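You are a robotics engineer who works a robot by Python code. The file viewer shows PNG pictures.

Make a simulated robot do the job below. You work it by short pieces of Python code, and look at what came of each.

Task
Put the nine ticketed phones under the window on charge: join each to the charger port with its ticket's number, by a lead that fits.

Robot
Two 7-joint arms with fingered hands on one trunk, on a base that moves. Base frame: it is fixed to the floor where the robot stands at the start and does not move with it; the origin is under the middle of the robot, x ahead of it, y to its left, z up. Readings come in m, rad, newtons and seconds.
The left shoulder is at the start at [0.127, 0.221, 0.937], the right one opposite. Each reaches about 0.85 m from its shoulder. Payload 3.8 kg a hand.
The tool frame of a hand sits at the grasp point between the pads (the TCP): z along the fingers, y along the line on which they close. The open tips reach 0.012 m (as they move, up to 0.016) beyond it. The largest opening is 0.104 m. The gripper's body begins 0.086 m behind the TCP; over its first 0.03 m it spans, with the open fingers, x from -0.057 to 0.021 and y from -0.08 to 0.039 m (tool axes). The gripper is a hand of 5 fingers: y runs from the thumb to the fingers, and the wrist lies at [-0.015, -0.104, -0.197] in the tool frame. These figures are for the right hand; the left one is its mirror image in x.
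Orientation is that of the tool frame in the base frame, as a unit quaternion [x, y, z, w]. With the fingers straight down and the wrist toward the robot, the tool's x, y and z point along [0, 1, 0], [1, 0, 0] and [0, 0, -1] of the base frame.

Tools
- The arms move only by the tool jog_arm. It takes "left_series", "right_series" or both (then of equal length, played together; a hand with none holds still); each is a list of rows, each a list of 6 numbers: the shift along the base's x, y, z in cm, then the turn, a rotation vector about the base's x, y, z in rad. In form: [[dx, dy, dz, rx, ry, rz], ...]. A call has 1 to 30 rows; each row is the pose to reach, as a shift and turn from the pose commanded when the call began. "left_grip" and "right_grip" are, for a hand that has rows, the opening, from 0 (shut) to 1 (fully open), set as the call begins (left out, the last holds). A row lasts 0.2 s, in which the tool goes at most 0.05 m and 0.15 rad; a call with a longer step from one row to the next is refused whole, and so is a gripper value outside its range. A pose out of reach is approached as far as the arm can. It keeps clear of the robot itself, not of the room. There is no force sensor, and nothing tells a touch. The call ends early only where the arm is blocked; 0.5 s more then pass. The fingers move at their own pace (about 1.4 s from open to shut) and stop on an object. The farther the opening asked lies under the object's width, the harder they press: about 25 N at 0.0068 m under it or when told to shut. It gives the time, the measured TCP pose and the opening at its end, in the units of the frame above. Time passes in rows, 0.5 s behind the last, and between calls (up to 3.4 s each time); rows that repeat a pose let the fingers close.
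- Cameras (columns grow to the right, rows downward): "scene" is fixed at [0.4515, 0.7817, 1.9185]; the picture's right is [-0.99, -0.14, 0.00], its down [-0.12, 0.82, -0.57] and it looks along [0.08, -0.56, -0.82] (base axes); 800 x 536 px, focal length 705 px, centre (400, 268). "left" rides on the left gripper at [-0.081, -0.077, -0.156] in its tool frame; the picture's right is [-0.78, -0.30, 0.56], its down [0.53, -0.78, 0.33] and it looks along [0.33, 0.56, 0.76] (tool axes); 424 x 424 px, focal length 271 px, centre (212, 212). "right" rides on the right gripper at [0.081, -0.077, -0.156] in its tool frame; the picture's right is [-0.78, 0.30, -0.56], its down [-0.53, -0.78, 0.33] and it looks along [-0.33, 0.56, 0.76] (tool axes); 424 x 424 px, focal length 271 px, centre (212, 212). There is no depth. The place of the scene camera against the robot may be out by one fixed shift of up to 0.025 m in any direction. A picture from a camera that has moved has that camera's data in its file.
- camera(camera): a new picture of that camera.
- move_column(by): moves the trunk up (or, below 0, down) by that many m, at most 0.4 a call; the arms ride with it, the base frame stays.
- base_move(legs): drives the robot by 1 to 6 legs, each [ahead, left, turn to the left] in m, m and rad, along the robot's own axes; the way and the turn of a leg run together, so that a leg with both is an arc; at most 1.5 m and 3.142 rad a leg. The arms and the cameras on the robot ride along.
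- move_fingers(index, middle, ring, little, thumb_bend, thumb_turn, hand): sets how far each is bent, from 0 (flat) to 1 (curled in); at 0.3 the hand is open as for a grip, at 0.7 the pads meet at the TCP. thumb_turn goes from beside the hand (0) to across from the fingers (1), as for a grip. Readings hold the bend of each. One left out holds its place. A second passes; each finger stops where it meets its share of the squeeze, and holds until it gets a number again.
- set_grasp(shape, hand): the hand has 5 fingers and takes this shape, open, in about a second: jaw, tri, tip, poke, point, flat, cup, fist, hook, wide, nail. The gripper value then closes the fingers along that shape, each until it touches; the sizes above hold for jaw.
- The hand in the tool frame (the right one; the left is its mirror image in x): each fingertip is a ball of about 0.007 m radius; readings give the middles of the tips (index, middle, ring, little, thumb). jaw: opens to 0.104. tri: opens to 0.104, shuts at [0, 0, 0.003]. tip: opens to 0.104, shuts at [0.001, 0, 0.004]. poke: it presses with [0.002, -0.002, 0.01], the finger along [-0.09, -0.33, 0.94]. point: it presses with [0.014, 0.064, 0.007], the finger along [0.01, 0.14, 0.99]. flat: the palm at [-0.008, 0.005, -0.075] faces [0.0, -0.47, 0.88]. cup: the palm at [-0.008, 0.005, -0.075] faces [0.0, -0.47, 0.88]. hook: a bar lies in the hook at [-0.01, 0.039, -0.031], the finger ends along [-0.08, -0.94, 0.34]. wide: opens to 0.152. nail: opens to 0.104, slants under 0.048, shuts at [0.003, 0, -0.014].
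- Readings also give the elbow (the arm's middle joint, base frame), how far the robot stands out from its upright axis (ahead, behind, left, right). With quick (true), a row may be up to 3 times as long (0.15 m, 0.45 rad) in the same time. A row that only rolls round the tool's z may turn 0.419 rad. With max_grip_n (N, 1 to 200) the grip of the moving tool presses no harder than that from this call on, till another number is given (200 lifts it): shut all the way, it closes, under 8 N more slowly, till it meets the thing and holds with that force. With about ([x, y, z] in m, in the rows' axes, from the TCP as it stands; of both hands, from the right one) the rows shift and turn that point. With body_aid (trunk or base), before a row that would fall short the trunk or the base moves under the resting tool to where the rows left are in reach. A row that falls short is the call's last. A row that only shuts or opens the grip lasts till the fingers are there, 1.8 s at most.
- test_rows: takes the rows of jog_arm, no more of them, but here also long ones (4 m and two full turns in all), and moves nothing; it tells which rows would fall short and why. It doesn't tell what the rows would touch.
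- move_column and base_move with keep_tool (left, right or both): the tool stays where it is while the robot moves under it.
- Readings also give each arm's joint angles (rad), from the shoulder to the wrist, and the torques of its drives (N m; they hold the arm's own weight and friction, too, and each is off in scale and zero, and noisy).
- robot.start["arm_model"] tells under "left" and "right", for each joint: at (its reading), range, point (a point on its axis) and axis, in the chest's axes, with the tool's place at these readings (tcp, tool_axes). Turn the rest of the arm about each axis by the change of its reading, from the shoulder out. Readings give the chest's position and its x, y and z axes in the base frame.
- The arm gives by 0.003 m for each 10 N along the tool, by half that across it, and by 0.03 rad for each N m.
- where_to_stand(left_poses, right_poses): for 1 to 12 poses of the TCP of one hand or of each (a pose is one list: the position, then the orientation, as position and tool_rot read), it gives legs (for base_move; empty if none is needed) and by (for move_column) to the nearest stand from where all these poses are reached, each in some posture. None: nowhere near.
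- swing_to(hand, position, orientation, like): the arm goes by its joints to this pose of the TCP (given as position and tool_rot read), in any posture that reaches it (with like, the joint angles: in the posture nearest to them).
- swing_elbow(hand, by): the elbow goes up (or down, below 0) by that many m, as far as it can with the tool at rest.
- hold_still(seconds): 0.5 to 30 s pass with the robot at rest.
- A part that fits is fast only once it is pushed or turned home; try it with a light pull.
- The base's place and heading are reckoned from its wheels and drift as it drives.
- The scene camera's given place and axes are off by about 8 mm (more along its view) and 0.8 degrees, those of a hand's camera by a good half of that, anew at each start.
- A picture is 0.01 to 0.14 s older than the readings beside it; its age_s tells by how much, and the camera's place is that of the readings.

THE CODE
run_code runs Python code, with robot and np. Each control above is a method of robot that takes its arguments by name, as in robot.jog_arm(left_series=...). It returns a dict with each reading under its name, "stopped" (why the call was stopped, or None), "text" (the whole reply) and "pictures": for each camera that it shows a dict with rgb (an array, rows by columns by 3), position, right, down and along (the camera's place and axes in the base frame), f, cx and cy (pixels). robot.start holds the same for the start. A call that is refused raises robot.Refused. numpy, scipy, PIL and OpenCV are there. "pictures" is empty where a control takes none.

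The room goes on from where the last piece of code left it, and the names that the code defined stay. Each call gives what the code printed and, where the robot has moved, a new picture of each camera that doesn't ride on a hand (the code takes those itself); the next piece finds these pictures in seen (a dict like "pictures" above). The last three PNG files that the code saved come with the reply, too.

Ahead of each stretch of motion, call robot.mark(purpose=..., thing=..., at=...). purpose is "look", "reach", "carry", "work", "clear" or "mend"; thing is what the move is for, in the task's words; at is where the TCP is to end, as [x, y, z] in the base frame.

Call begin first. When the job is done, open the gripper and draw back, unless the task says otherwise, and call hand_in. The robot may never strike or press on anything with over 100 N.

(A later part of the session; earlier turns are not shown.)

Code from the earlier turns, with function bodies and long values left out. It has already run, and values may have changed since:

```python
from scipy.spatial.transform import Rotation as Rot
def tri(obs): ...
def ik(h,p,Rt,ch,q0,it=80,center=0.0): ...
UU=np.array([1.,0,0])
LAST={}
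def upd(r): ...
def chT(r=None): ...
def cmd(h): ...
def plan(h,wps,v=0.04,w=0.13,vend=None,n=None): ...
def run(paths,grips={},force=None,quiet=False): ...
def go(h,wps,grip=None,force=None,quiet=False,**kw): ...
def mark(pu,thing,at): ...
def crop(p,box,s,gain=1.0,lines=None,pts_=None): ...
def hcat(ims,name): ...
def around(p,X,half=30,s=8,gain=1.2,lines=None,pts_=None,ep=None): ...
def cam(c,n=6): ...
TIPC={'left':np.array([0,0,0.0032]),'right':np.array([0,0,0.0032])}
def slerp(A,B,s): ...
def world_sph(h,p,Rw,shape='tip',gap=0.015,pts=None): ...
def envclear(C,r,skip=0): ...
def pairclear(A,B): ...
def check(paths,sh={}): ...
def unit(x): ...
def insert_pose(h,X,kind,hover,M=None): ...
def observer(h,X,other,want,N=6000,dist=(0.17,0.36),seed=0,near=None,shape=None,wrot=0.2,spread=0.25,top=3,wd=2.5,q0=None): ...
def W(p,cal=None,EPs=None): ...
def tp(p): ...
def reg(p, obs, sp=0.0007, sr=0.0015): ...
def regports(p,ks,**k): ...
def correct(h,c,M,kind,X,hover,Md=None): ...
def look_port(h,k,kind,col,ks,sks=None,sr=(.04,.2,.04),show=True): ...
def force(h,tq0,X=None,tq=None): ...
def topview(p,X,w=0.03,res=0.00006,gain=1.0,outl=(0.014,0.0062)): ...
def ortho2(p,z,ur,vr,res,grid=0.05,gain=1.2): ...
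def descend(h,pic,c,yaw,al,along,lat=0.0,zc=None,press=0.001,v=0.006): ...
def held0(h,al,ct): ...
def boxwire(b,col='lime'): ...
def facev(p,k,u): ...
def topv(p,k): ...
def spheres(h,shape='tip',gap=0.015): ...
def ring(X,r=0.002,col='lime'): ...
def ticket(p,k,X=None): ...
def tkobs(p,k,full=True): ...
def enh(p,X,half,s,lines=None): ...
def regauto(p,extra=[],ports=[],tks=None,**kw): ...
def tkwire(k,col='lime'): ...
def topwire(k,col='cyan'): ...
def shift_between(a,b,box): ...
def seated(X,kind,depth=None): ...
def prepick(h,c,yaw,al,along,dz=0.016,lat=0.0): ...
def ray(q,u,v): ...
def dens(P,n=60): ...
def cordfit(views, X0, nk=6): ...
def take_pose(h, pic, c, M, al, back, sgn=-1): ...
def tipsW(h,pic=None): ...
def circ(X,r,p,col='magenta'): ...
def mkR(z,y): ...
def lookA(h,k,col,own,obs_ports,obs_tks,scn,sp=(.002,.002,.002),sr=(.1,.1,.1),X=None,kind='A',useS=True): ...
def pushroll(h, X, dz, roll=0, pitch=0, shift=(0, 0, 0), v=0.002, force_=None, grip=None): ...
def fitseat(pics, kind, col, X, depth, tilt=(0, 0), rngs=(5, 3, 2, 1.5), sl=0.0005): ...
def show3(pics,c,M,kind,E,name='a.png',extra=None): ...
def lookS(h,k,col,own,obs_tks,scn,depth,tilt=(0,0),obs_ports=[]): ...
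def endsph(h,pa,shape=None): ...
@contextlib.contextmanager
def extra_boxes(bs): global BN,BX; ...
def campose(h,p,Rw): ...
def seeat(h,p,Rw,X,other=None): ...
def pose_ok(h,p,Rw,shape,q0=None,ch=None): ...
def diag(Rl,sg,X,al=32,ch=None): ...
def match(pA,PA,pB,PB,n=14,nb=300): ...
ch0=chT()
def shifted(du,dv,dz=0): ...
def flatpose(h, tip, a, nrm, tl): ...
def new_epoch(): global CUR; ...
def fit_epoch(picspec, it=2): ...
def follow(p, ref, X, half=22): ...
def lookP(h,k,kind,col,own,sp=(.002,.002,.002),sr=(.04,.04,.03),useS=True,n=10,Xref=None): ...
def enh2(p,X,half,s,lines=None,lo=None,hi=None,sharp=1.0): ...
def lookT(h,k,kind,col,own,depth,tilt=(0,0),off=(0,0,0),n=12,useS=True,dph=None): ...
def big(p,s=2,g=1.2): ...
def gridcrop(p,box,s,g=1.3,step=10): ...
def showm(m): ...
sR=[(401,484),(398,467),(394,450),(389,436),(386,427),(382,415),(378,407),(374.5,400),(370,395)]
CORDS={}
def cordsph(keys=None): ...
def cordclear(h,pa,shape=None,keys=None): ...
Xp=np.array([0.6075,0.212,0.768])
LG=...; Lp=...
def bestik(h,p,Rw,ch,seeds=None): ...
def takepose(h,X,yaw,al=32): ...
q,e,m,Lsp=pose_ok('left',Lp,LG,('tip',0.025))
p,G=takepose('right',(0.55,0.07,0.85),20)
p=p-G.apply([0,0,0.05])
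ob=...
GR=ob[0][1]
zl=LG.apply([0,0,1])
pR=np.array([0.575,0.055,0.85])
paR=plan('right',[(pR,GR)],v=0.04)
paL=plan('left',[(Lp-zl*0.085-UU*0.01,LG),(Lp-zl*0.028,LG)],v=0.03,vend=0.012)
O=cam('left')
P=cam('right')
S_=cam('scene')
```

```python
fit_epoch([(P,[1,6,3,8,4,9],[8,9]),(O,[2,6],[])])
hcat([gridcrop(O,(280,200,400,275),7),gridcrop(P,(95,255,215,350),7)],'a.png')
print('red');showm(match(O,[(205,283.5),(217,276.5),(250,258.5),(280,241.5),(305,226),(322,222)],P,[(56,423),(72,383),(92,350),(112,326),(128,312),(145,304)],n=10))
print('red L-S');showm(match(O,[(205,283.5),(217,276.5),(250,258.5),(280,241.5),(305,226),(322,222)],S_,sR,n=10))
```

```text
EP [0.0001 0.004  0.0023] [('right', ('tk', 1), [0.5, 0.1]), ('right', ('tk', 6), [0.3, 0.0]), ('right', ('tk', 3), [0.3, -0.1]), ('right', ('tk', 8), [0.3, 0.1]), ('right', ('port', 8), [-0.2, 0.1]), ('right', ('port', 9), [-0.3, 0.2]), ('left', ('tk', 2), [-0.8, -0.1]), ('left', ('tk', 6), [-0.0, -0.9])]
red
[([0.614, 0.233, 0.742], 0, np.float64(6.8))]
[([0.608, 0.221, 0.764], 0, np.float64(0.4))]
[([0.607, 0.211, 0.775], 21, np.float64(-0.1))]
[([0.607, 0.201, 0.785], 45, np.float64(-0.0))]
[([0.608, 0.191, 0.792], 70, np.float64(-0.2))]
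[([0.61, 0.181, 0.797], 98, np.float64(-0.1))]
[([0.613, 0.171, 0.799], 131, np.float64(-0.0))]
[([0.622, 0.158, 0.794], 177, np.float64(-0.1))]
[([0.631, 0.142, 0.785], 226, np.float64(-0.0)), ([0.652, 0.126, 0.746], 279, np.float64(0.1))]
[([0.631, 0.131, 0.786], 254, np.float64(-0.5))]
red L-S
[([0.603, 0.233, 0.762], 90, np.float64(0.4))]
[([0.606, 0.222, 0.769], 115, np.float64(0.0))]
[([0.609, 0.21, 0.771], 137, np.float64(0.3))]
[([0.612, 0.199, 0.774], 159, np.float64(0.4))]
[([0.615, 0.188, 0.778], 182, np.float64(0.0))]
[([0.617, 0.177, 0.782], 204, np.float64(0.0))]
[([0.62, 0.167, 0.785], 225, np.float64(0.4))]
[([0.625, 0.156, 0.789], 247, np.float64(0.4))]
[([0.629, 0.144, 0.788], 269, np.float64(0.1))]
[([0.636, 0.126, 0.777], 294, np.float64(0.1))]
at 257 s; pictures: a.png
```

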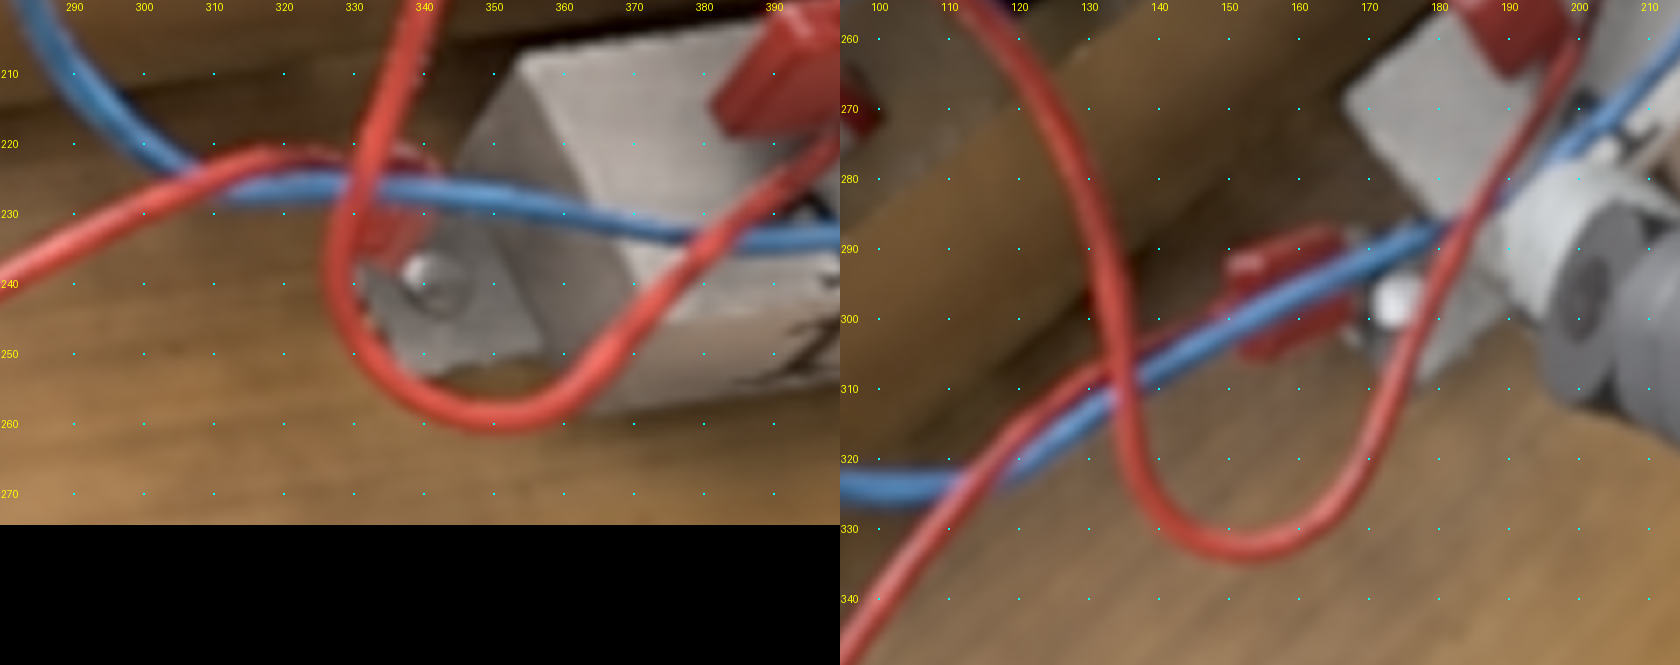

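```python
Xp=np.array([0.6105,0.203,0.7725]);Lp=Xp-LG.apply(TIPC['left'])+zl*0.001
pa=plan('left',[(Lp,LG)],v=0.012);check({'left':pa});cordclear('left',pa)
run({'left':pa});go('left',[(Lp,LG)],grip=0,force=8)
mark('carry','red lead for phone 3',Lp+[0,0.02,0.03])
go('left',[(Lp+[0,0.012,0.022],LG)],v=0.012)
O=cam('left');P=cam('right');S_=cam('scene')
hcat([big(O),big(P)],'h.png')
```

```text
left n 4 err 0.0000 margin 0.48 |j6| 1.08 body ((0.0505, 8, 'table'), 3) fingers ((0.0403, 1, 'rack'), 3) q [ 1.9   0.71 -1.49  1.99 -2.3   1.08 -1.34]
between (0.0975, 3)
cords left (0.0487, 3, 1, [0.65, 0.163, 0.813])
left at [0.6104 0.2045 0.7774] off mm [0.1 0.3 3. ] mrad [-2. -4. -5.] gap 0.0252 idx [-0.001   0.0196  0.0029] thb [ 0.0003 -0.0208  0.0031] q [ 1.88  0.71 -1.47  2.   -2.3   1.09 -1.35] tq [14.1  -0.27  9.24 -0.02 -0.73 -0.4  -0.08]
left at [0.6105 0.2046 0.7776] off mm [0.2 0.4 3.2] mrad [-2. -4. -2.] gap 0.0001 idx [-0.0016  0.0063  0.0048] thb [ 0.0004 -0.0068  0.0046] q [ 1.88  0.71 -1.47  2.   -2.3   1.09 -1.35] tq [13.62  0.04  9.31  0.02 -0.83 -0.48 -0.08]
left at [0.6113 0.218  0.7965] off mm [1.  1.9 0.1] mrad [-2. -4. -2.] gap 0.0001 idx [-0.0021  0.0032  0.0042] thb [-0.0008 -0.005   0.004 ] q [ 1.95  0.76 -1.47  2.02 -2.22  1.09 -1.38] tq [13.58 -0.52  9.12 -0.26 -0.81 -0.4   0.05]
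at 262 s; pictures: scene, h.png
```

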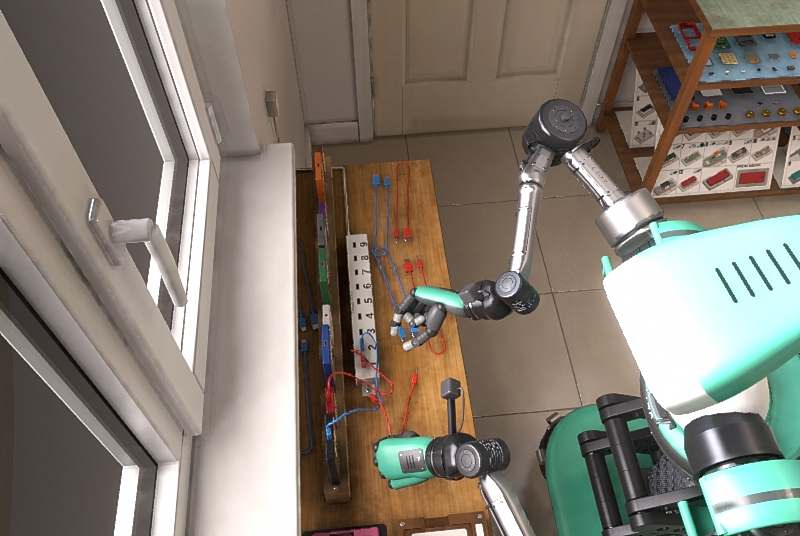

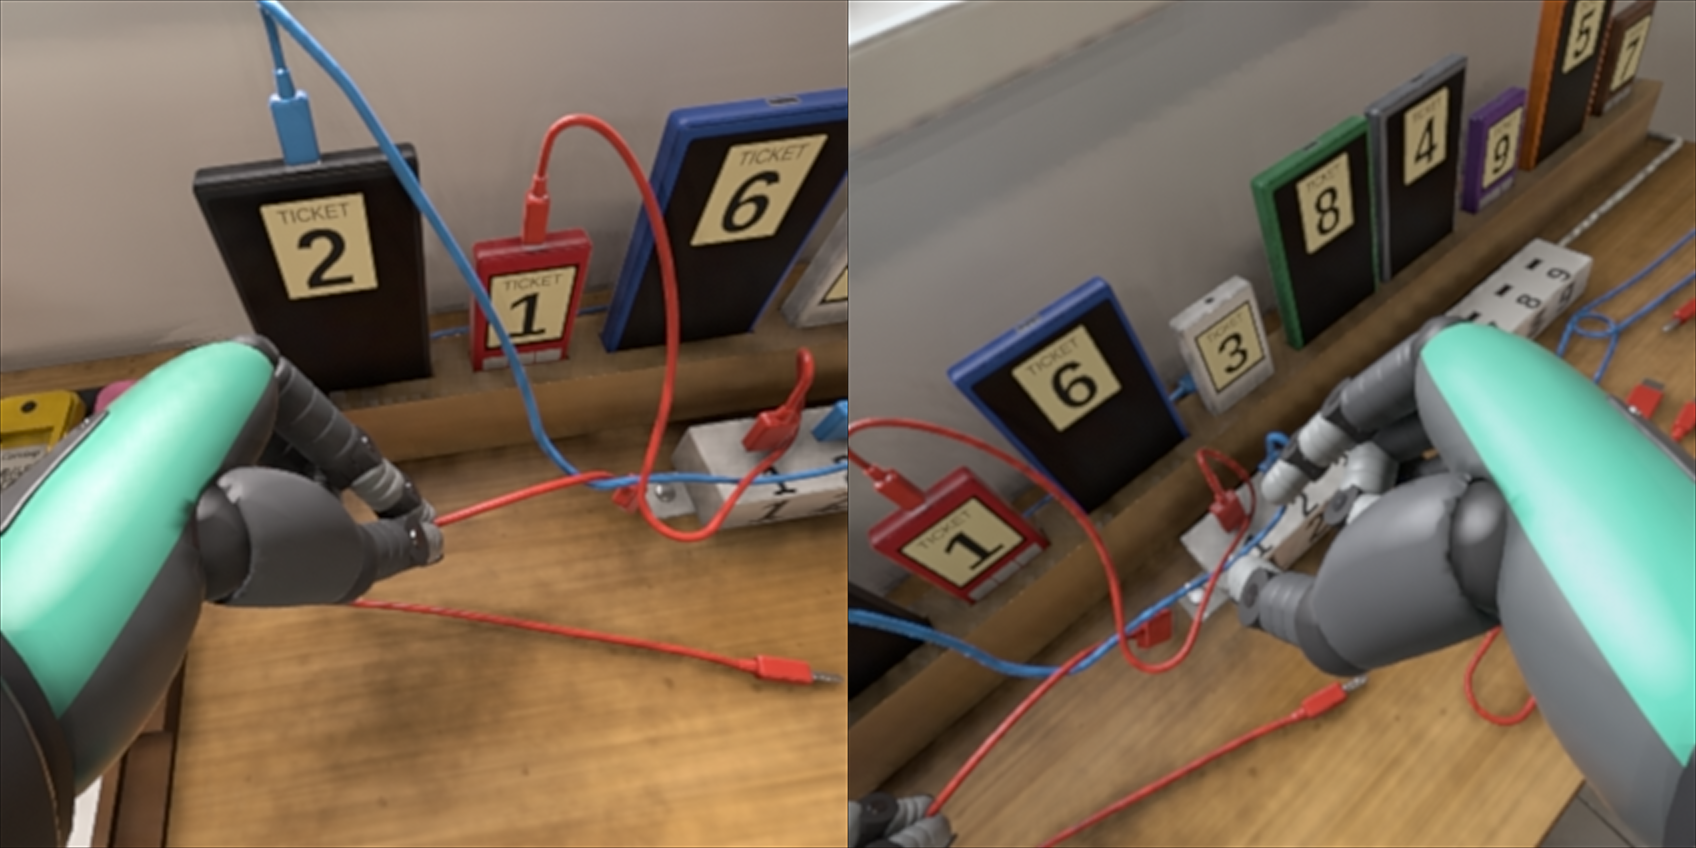

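```python
tgt=np.array([0.603,0.235,0.875]);mark('carry','red lead for phone 3',tgt)
pa=plan('left',[(tgt,LG)],v=0.012);check({'left':pa});cordclear('left',pa)
run({'left':pa})
O=cam('left');P=cam('right');S_=cam('scene')
hcat([big(O),big(P)],'h.png')
```

```text
left n 8 err 0.0000 margin 0.49 |j6| 1.11 body ((0.0597, 12, 'ph2'), 0) fingers ((0.0572, 2, 'ph2'), 0) q [ 2.08  0.79 -1.38  2.02 -2.01  1.19 -1.47]
between (0.0985, 1)
cords left (0.0541, 0, 1, [0.655, 0.169, 0.826])
left at [0.604  0.2343 0.8764] off mm [ 1.  -0.7  1.4] mrad [-2. -4. -2.] gap 0.0001 idx [-0.0021  0.0032  0.0042] thb [-0.0008 -0.005   0.004 ] q [ 2.06  0.79 -1.36  2.02 -2.02  1.2  -1.48] tq [13.76 -0.47  9.25 -1.68 -0.76 -0.49 -0.07]
at 264 s; pictures: scene, h.png
```

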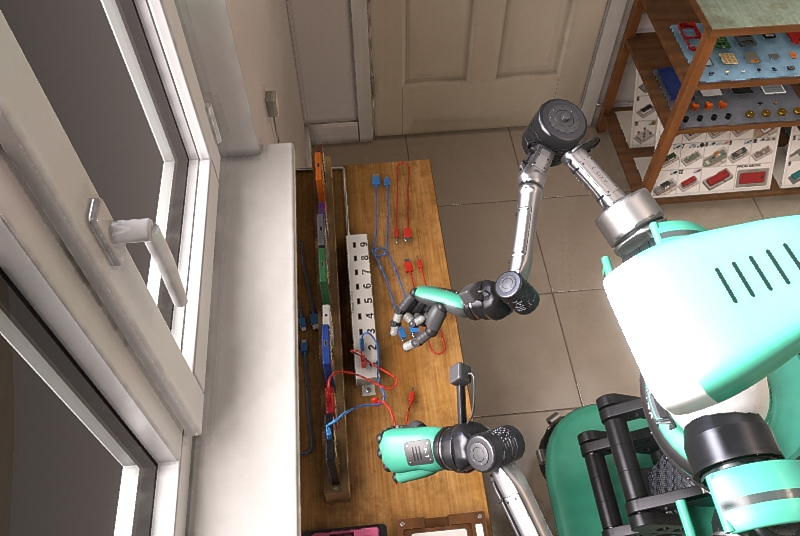

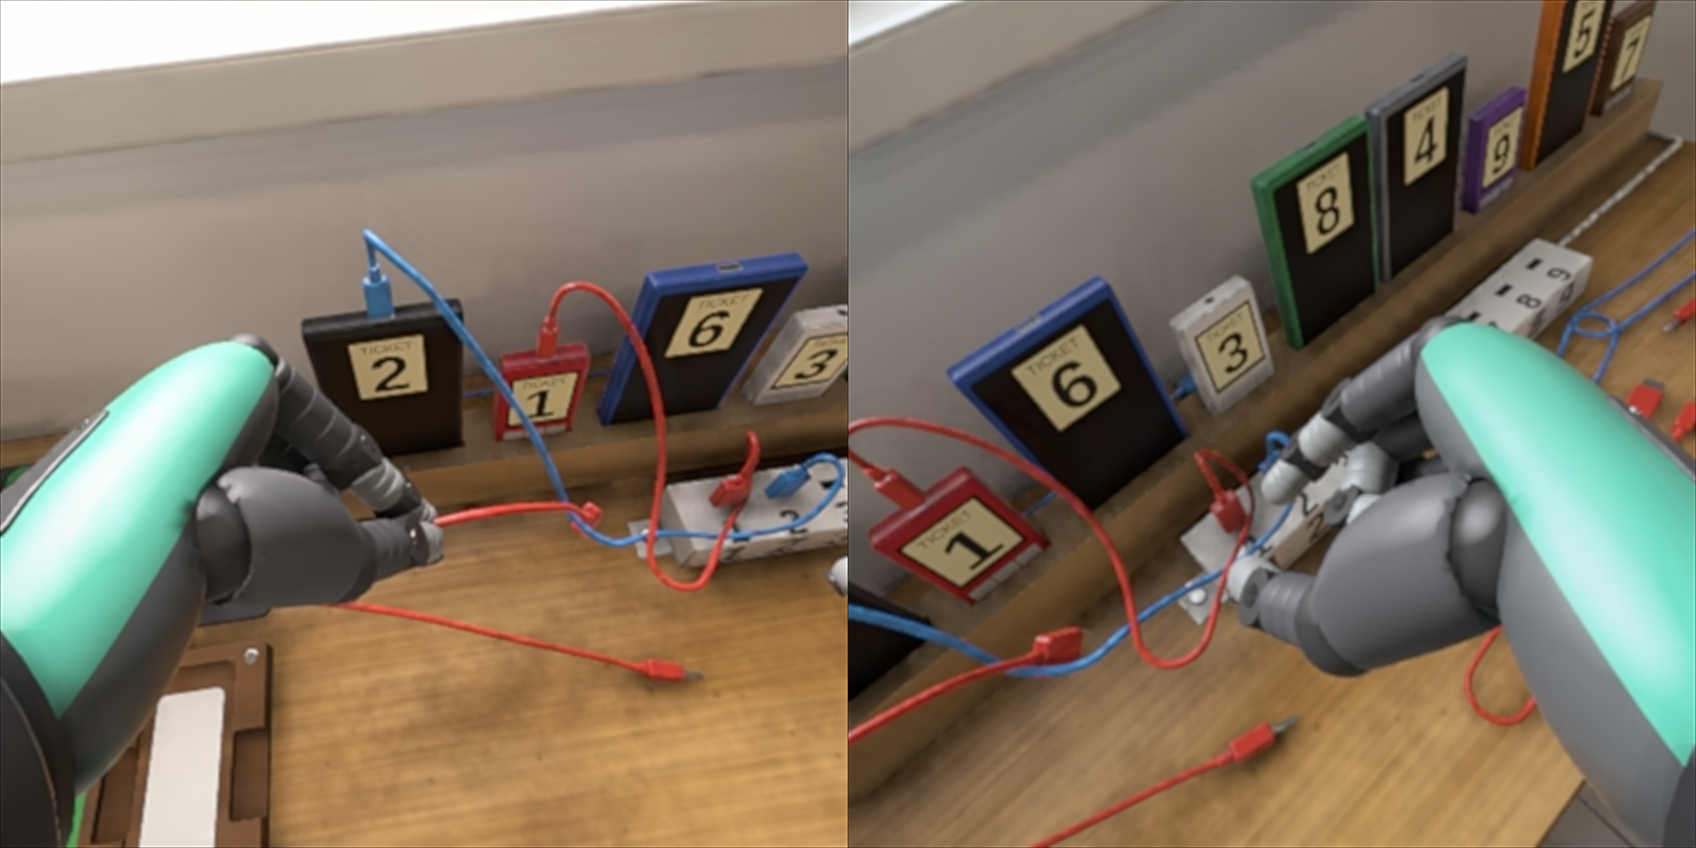

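```python
Xa,r=tri([(W(O),292,258),(W(P),106,323)]);print(Xa,r)
tgt=np.array([0.555,0.215,0.945]);mark('carry','red lead for phone 3',tgt)
pa=plan('left',[((0.603,0.232,0.92),LG),(tgt,LG)],v=0.016);check({'left':pa});cordclear('left',pa)
run({'left':pa})
O=cam('left');P=cam('right');S_=cam('scene')
hcat([big(O),big(P)],'h.png')
```

```text
[0.6328 0.1455 0.7919] [array([-0.1,  0.5]), array([-0.2, -0.6])]
left n 8 err 0.0000 margin 0.45 |j6| 1.21 body ((0.0708, 6, 'ph2'), 0) fingers ((0.0692, 2, 'ph2'), 0) q [ 2.22  0.73 -1.28  2.06 -1.87  1.36 -1.4 ]
between (0.114, 0)
cords left (0.0559, 1, 2, [0.686, 0.225, 0.926])
left at [0.5552 0.2143 0.9452] off mm [ 0.2 -0.7  0.2] mrad [-4. -3. -4.] gap 0.0001 idx [-0.0021  0.0032  0.0042] thb [-0.0008 -0.005   0.004 ] q [ 2.23  0.74 -1.28  2.06 -1.87  1.36 -1.4 ] tq [12.74 -0.92  8.95 -3.13 -0.85 -0.42 -0.08]
at 266 s; pictures: scene, h.png
```

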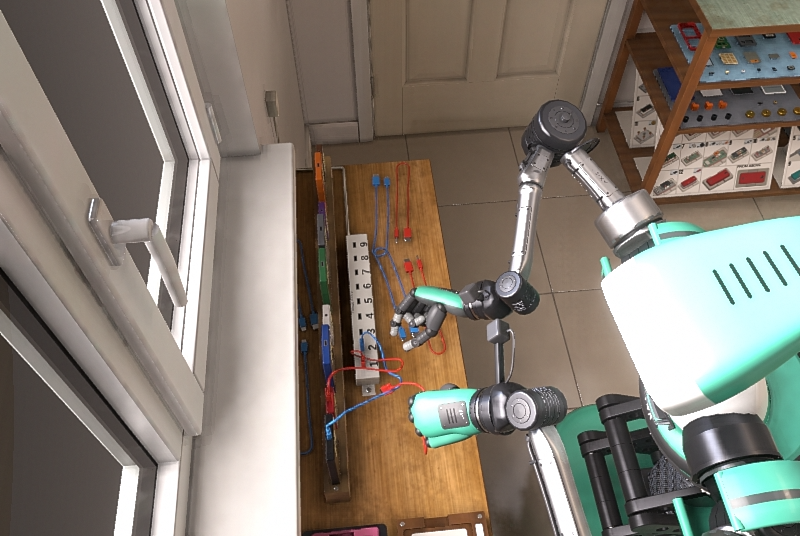

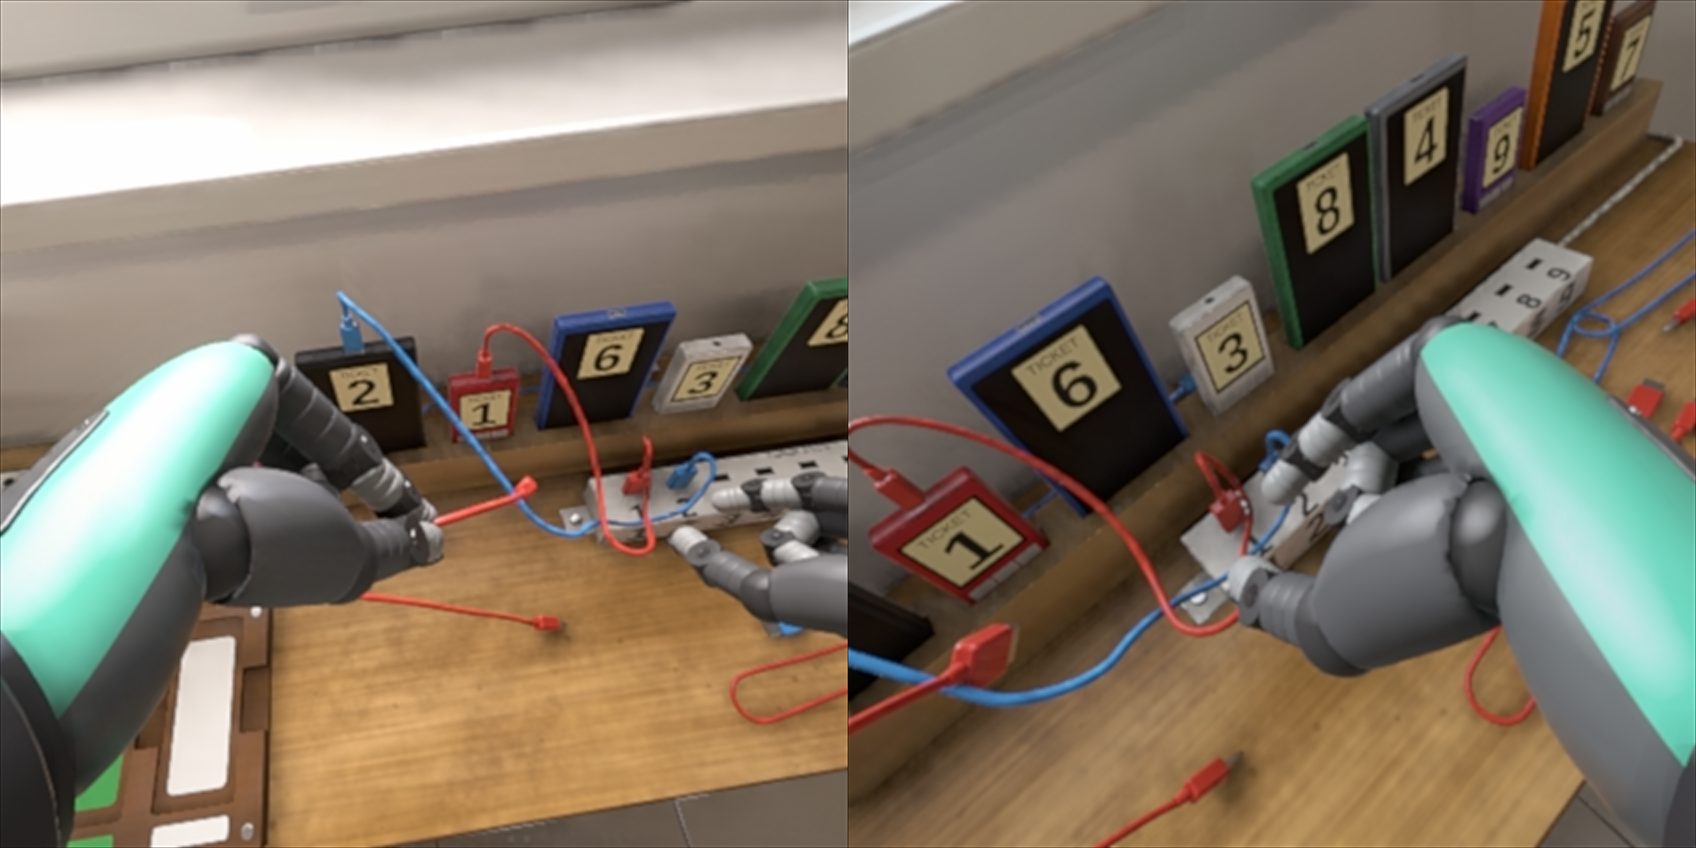

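```python
O=cam('left',10);P=cam('right',10);S_=cam('scene',10)
Xa,r=tri([(W(O),263,244),(W(P),66,329),(W(S_),387,389)]);print(Xa,r)
hcat([around(O,Xa,20,14,1.4),around(P,Xa,28,10,1.4),around(S_,Xa,16,17,1.4)],'a.png')
```

```text
[0.6089 0.1508 0.8542] [array([-1.5,  1. ]), array([ 0.5, -1.5]), array([-0.1, -0.8])]
at 266 s; pictures: a.png
```

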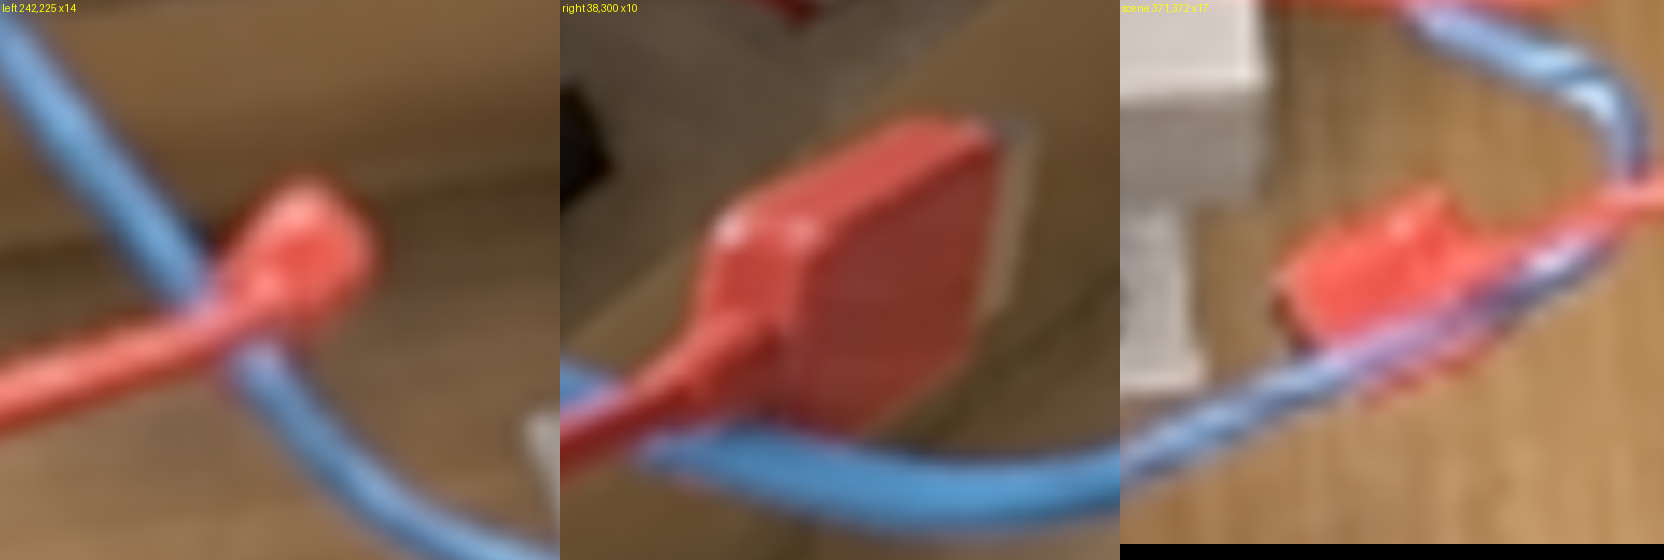

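```python
tgt=np.array([0.583,0.17,0.985]);mark('carry','red lead for phone 3',tgt)
pa=plan('left',[((0.575,0.188,0.955),LG),(tgt,LG)],v=0.014);check({'left':pa})
run({'left':pa})
O=cam('left',10);P=cam('right',10);S_=cam('scene',10)
hcat([big(O),big(P)],'h.png');crop(S_,(310,320,470,460),5,1.3).save('s.png')
```

```text
left n 7 err 0.0000 margin 0.47 |j6| 1.36 body ((0.1269, 6, 'ph2'), 2) fingers ((0.1264, 1, 'ph2'), 2) q [ 2.31  0.53 -1.29  1.82 -1.84  1.38 -1.44]
between (0.0788, 6)
left at [0.5824 0.1705 0.9853] off mm [-0.6  0.5  0.3] mrad [ 1. -4. -2.] gap 0.0001 idx [-0.0021  0.0032  0.0042] thb [-0.0008 -0.005   0.004 ] q [ 2.29  0.53 -1.27  1.82 -1.85  1.4  -1.45] tq [13.94 -0.01  8.71 -2.81 -0.84 -0.6  -0.03]
at 268 s; pictures: scene, h.png, s.png
```

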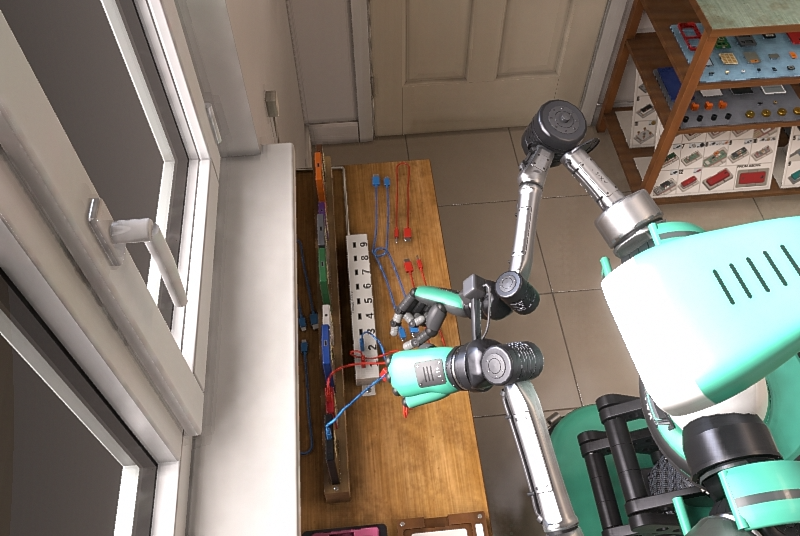

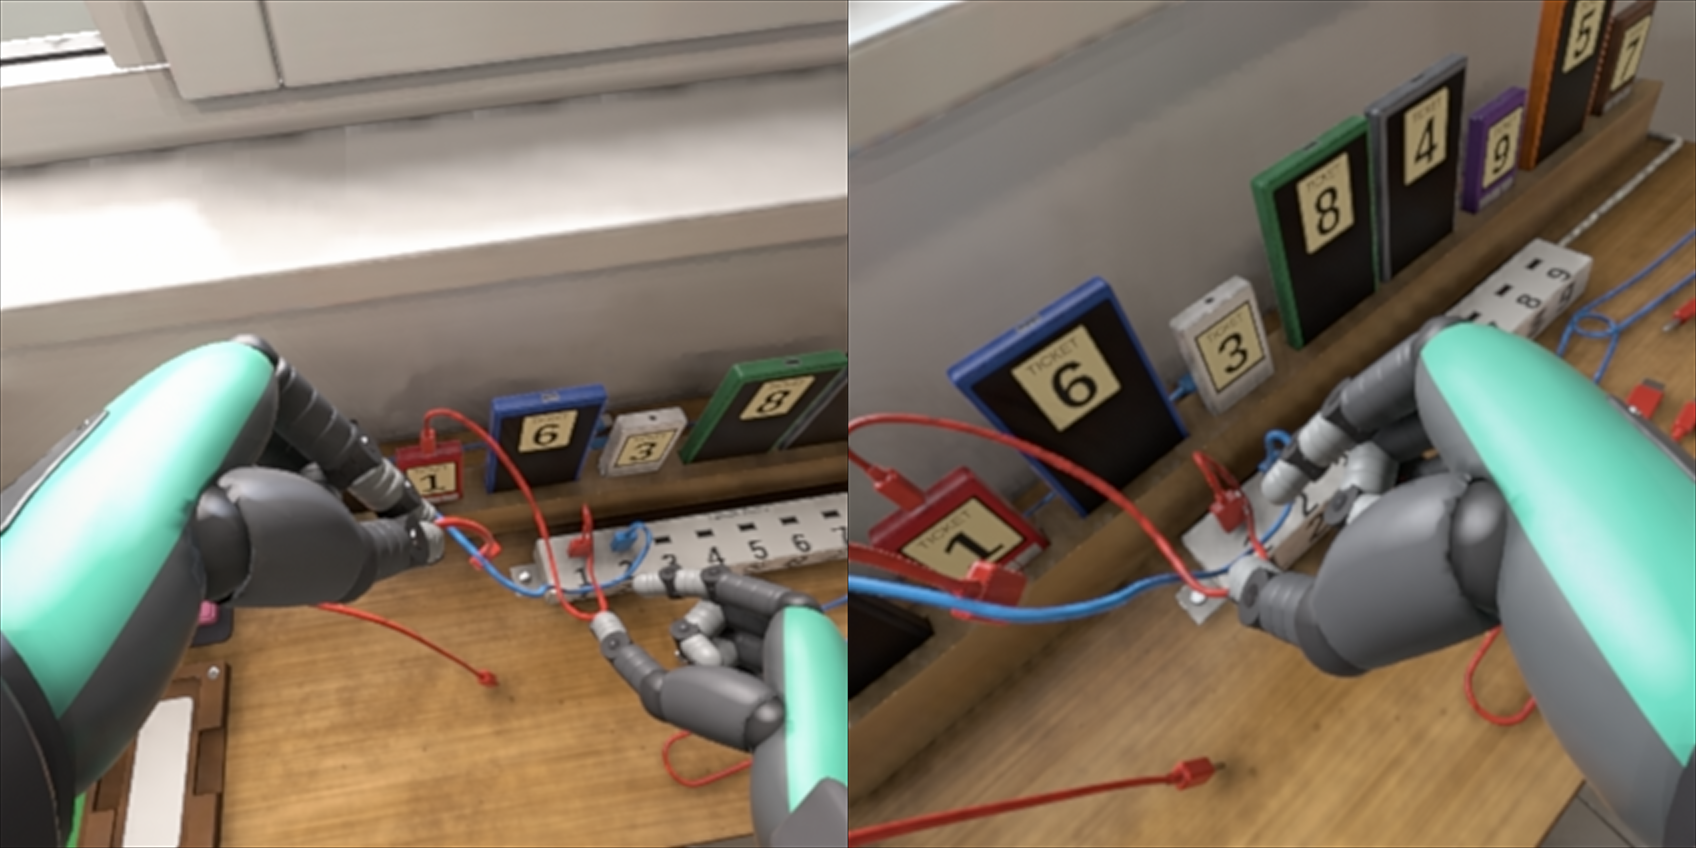

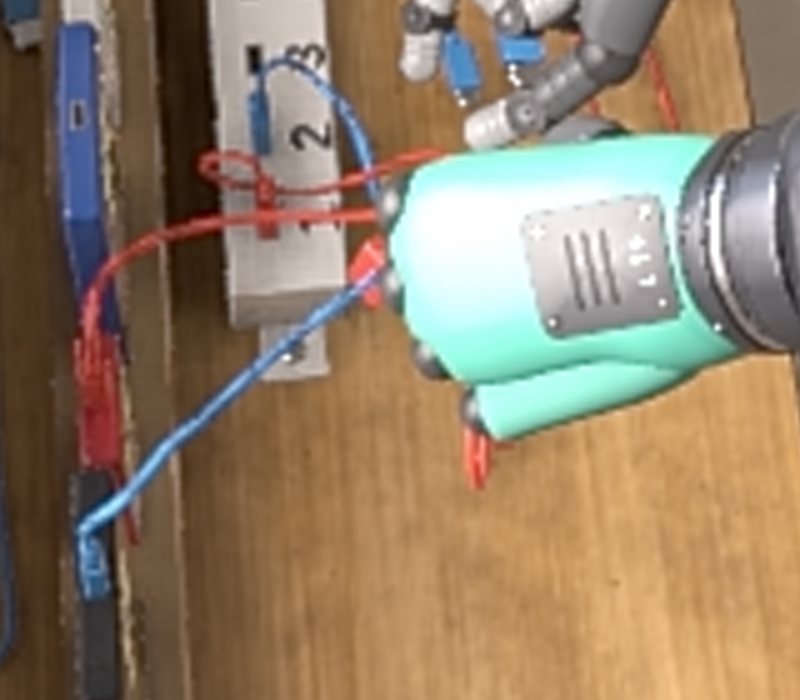

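```python
Xa,r=tri([(W(O),243,277),(W(P),72,294),(W(S_),385,374)]);print(Xa,r)
hcat([around(O,Xa,24,12,1.4),around(P,Xa,32,9,1.4),around(S_,Xa,16,17,1.4)],'a.png')
print(W(O)['position'],W(P)['position'])
showm(match(P,[(0,292),(30,297),(60,303),(95,307),(125,302),(150,292),(180,288),(200,275)],O,[(218,259),(230,271),(243,283),(256,292),(272,297),(290,296),(310,291),(322,276)],n=14))
showm(match(P,[(0,292),(30,297),(60,303),(95,307),(125,302),(150,292),(180,288),(200,275)],S_,[(326,426),(336,416),(348,404),(365,390),(385,375),(388,368),(385,356),(378,340)],n=14))
```

```text
[0.6107 0.1331 0.8736] [array([-0.7,  0.1]), array([0.4, 0.9]), array([-0.3, -0.6])]
[0.5003 0.167  1.1692] [0.4899 0.0889 1.0142]
[([0.622, 0.155, 0.898], 9, np.float64(-0.0)), ([0.564, 0.126, 0.949], 146, np.float64(0.1))]
[([0.62, 0.152, 0.892], 21, np.float64(-0.0)), ([0.567, 0.126, 0.942], 142, np.float64(0.1))]
[([0.616, 0.148, 0.887], 37, np.float64(-0.0)), ([0.57, 0.126, 0.933], 136, np.float64(0.1))]
[([0.608, 0.142, 0.886], 59, np.float64(-0.1)), ([0.576, 0.127, 0.921], 126, np.float64(0.0))]
[([0.596, 0.134, 0.89], 89, np.float64(-0.0)), ([0.585, 0.129, 0.903], 112, np.float64(0.0))]
[([0.593, 0.129, 0.885], 104, np.float64(-0.7))]
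[([0.597, 0.127, 0.868], 105, np.float64(-1.2))]
[([0.614, 0.126, 0.835], 92, np.float64(-0.0)), ([0.601, 0.122, 0.854], 111, np.float64(0.0))]
[([0.695, 0.136, 0.702], 33, np.float64(-0.0)), ([0.592, 0.113, 0.858], 138, np.float64(0.1))]
[([0.588, 0.103, 0.859], 160, np.float64(0.2))]
[([0.591, 0.095, 0.846], 172, np.float64(0.1))]
[([0.597, 0.086, 0.822], 179, np.float64(0.1))]
[([0.603, 0.074, 0.8], 191, np.float64(0.3))]
[([0.603, 0.06, 0.799], 215, np.float64(0.4))]
[([0.63, 0.16, 0.891], 163, np.float64(-0.0)), ([0.607, 0.148, 0.912], 215, np.float64(0.2))]
[([0.626, 0.155, 0.886], 170, np.float64(-0.0)), ([0.608, 0.146, 0.904], 211, np.float64(0.1))]
[([0.621, 0.15, 0.883], 180, np.float64(-0.0)), ([0.61, 0.145, 0.893], 204, np.float64(0.1))]
[([0.614, 0.144, 0.881], 194, np.float64(-0.9))]
[([0.613, 0.14, 0.872], 194, np.float64(-2.4))]
[([0.612, 0.135, 0.862], 195, np.float64(-3.7))]
[([0.611, 0.13, 0.852], 195, np.float64(-4.4))]
[([0.612, 0.124, 0.84], 194, np.float64(-3.3))]
[([0.613, 0.117, 0.827], 194, np.float64(-0.7))]
[([0.636, 0.11, 0.783], 154, np.float64(-0.1)), ([0.604, 0.106, 0.834], 219, np.float64(0.0))]
[([0.692, 0.101, 0.678], 61, np.float64(0.0)), ([0.678, 0.1, 0.702], 86, np.float64(-0.0)), ([0.603, 0.096, 0.826], 226, np.float64(0.4))]
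[([0.603, 0.086, 0.812], 230, np.float64(0.3))]
[([0.603, 0.074, 0.799], 237, np.float64(0.3))]
[([0.605, 0.059, 0.793], 252, np.float64(0.3))]
at 268 s; pictures: a.png
```

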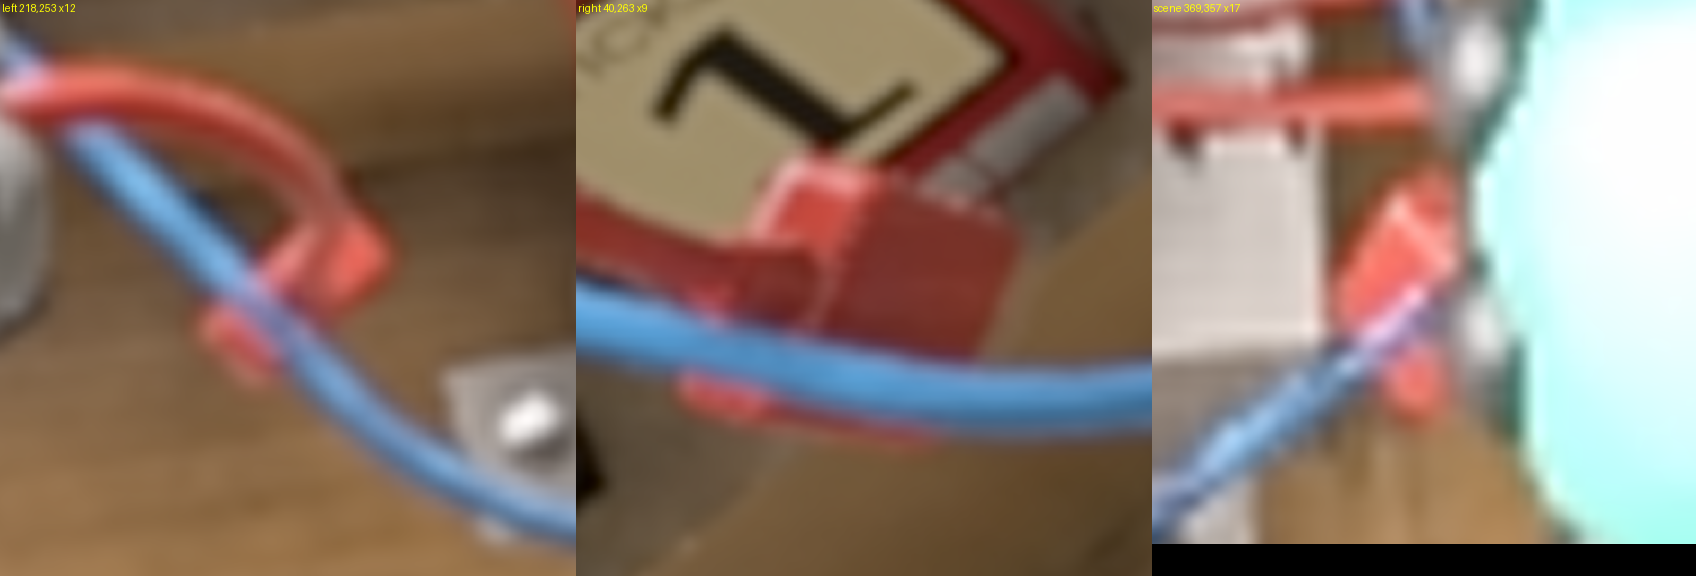

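```python
t,Rt=cmd('left')
def yawabout(X,ang,shift,p,R_):
    d=Rot.from_euler('z',ang,degrees=True);return X+d.apply(p-X)+np.array(shift),d*R_
wps=[yawabout(Xa,-75*s,np.array([0.008,-0.003,-0.012])*s,t,Rt) for s in(.33,.66,1)]
pa=plan('left',wps,v=0.02,w=0.12);check({'left':pa});print(pa[-1][0])
CORDS[2]=np.array([(0.7057,0.236,0.89),(0.705,0.237,0.922),(0.692,0.228,0.932),(0.66,0.195,0.915),(0.63,0.16,0.891),(0.605,0.135,0.88),(0.603,0.096,0.826),(0.605,0.059,0.793),(0.621,0.02,0.785),(0.632,0.007,0.797),(0.644,0.012,0.797),(0.647,0.013,0.755)])
cordclear('left',pa)
```

```text
left n 12 err 0.1051 margin 0.00 |j6| 1.22 body ((0.0219, 14, 'sill'), 11) fingers ((0.0675, 2, 'sill'), 11) q [ 2.21 -0.1  -0.8   0.29 -1.42  1.73 -3.  ]
between (0.0844, 0)
[0.6472 0.1664 0.973 ]
cords left (0.0431, 8, 8, [0.683, 0.22, 0.93])
at 268 s; pictures: none, as the robot has not moved
```

```python
res=[];ch=chT();q0=np.array(LAST['left_joint angles'])
for ang in(-60,-75):
  for sx in range(-45,46,15):
    for sy in range(-45,46,15):
        Rn=Rot.from_rotvec(np.radians([sx,sy,0]))*Rot.from_euler('z',ang,degrees=True)*Rt;p=np.array([0.63,0.16,0.975]);q=q0
        for s in(.25,.5,.75,1): q,e,m,pts=ik('left',t+(p-t)*s,slerp(Rt,Rn,s),ch,q,14,0.3)
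        sp=world_sph('left',p,Rn,'tip',0.0,pts)
        if e<1e-3 and m>0.1: res.append((ang,sx,sy,round(m,2),envclear(*sp)[0],pairclear(sp,world_sph('right',*cmd('right'))),np.round(q,2),np.round(Rn.apply([0,0,1]),2),np.round(Rn.apply([0,1,0]),2)))
for r in sorted(res,key=lambda r:np.hypot(r[1],r[2]))[:14]: print(r)
```

```text
(-60, -30, 45, np.float64(0.19), -0.0316, 0.1375, array([ 1.83,  0.14, -0.84,  0.7 , -0.8 ,  1.5 , -2.81]), array([-0.8 , -0.6 , -0.06]), array([ 0.6 , -0.79, -0.08]))
(-60, -45, -45, np.float64(0.54), 0.0673, 0.1385, array([ 2.41,  0.68, -2.03,  1.64, -2.11, -0.6 , -2.13]), array([ 0.14, -0.9 , -0.42]), array([ 0.25, -0.38,  0.89]))
(-60, -45, 45, np.float64(0.15), -0.0075, 0.1371, array([ 1.63,  0.2 , -0.72,  0.93, -0.74,  1.3 , -2.85]), array([-0.74, -0.67,  0.1 ]), array([ 0.67, -0.73,  0.08]))
at 268 s; pictures: none, as the robot has not moved
```

```python
tgt=np.array([0.622,0.185,0.905]);mark('mend','red lead for phone 3',tgt)
pa=plan('left',[((0.598,0.18,0.935),LG),(tgt,LG)],v=0.014);check({'left':pa});cordclear('left',pa)
run({'left':pa})
O=cam('left',10);P=cam('right',10);S_=cam('scene',10)
hcat([big(O),big(P)],'h.png')
```

```text
left n 8 err 0.0000 margin 0.62 |j6| 1.23 body ((0.0596, 6, 'ph2'), 7) fingers ((0.0595, 1, 'ph2'), 7) q [ 2.17  0.6  -1.39  1.84 -1.98  1.23 -1.46]
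between (0.0802, 0)
cords left (0.0066, 7, 1, [0.651, 0.185, 0.908])
left at [0.6223 0.1851 0.9078] off mm [0.3 0.1 2.8] mrad [ 1. -4. -2.] gap 0.0001 idx [-0.0021  0.0032  0.0042] thb [-0.0008 -0.005   0.004 ] q [ 2.14  0.6  -1.36  1.84 -1.99  1.25 -1.47] tq [14.75 -0.49  9.2  -1.82 -0.85 -0.57  0.05]
at 270 s; pictures: scene, h.png
```

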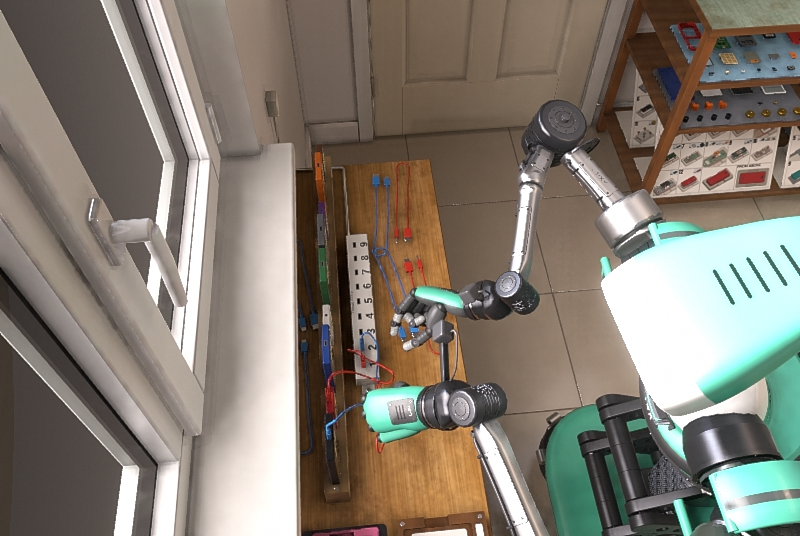

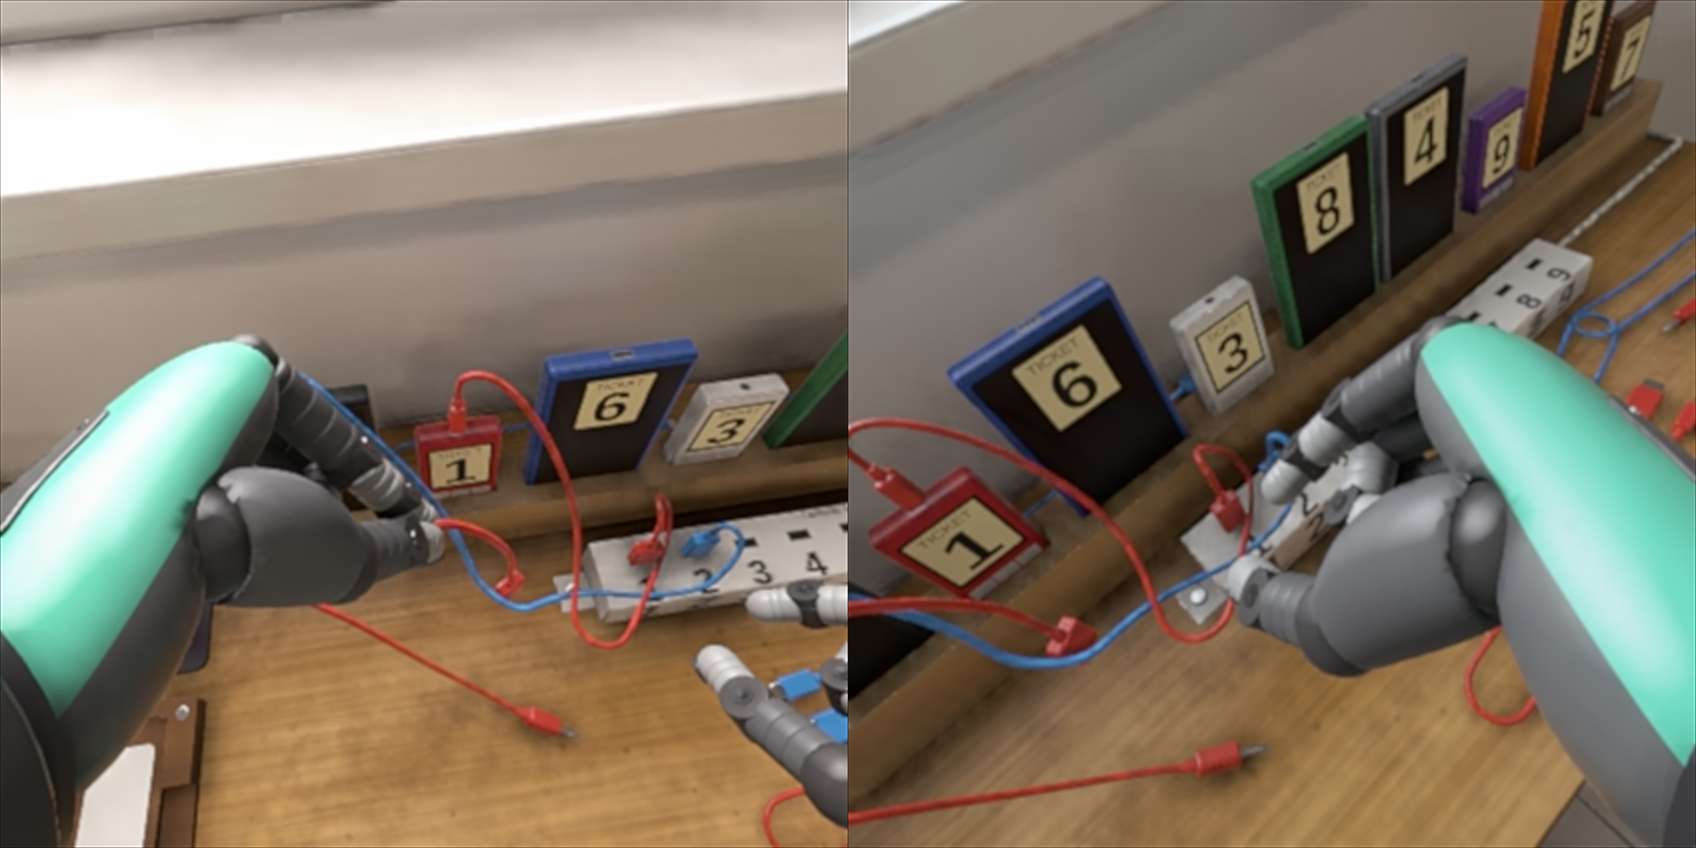

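```python
Xa,r=tri([(W(O),255,291),(W(P),111,319)]);print(Xa,r)
hcat([around(O,Xa,24,12,1.4),around(P,Xa,28,10,1.4)],'a.png')
showm(match(P,[(20,305),(50,320),(75,330),(100,332),(120,325),(135,313),(160,298),(190,284)],O,[(205,235),(222,258),(233,280),(245,297),(258,303),(275,299),(300,296),(340,297)],n=14))
```

```text
[0.6297 0.1388 0.7972] [array([-0.5,  0.9]), array([ 0.1, -1.4])]
[([0.648, 0.17, 0.856], 49, np.float64(-0.2)), ([0.586, 0.139, 0.918], 203, np.float64(0.1))]
[([0.641, 0.167, 0.851], 67, np.float64(-0.1)), ([0.589, 0.141, 0.906], 190, np.float64(0.2))]
[([0.635, 0.165, 0.843], 82, np.float64(-0.1)), ([0.593, 0.143, 0.893], 178, np.float64(0.3))]
[([0.629, 0.161, 0.836], 99, np.float64(-0.2)), ([0.596, 0.144, 0.878], 168, np.float64(0.0))]
[([0.623, 0.157, 0.829], 115, np.float64(-0.0)), ([0.601, 0.146, 0.86], 157, np.float64(0.1))]
[([0.621, 0.153, 0.818], 126, np.float64(-0.0)), ([0.607, 0.147, 0.838], 149, np.float64(0.0))]
[([0.618, 0.147, 0.809], 140, np.float64(-0.6))]
[([0.645, 0.15, 0.755], 117, np.float64(-0.3)), ([0.616, 0.138, 0.803], 155, np.float64(0.1))]
[([0.683, 0.149, 0.687], 98, np.float64(-0.1)), ([0.618, 0.129, 0.797], 169, np.float64(0.0))]
[([0.749, 0.147, 0.572], 75, np.float64(-0.1)), ([0.621, 0.118, 0.791], 184, np.float64(0.1))]
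[([0.87, 0.141, 0.354], 56, np.float64(-0.2)), ([0.623, 0.107, 0.782], 198, np.float64(0.4))]
[([1.321, 0.127, -0.468], 33, np.float64(-0.8)), ([0.626, 0.095, 0.772], 213, np.float64(0.0))]
[([-1.549, 0.193, 4.765], 5, np.float64(-0.6)), ([0.629, 0.082, 0.759], 227, np.float64(0.3))]
[([0.631, 0.067, 0.744], 242, np.float64(0.4))]
at 270 s; pictures: a.png
```

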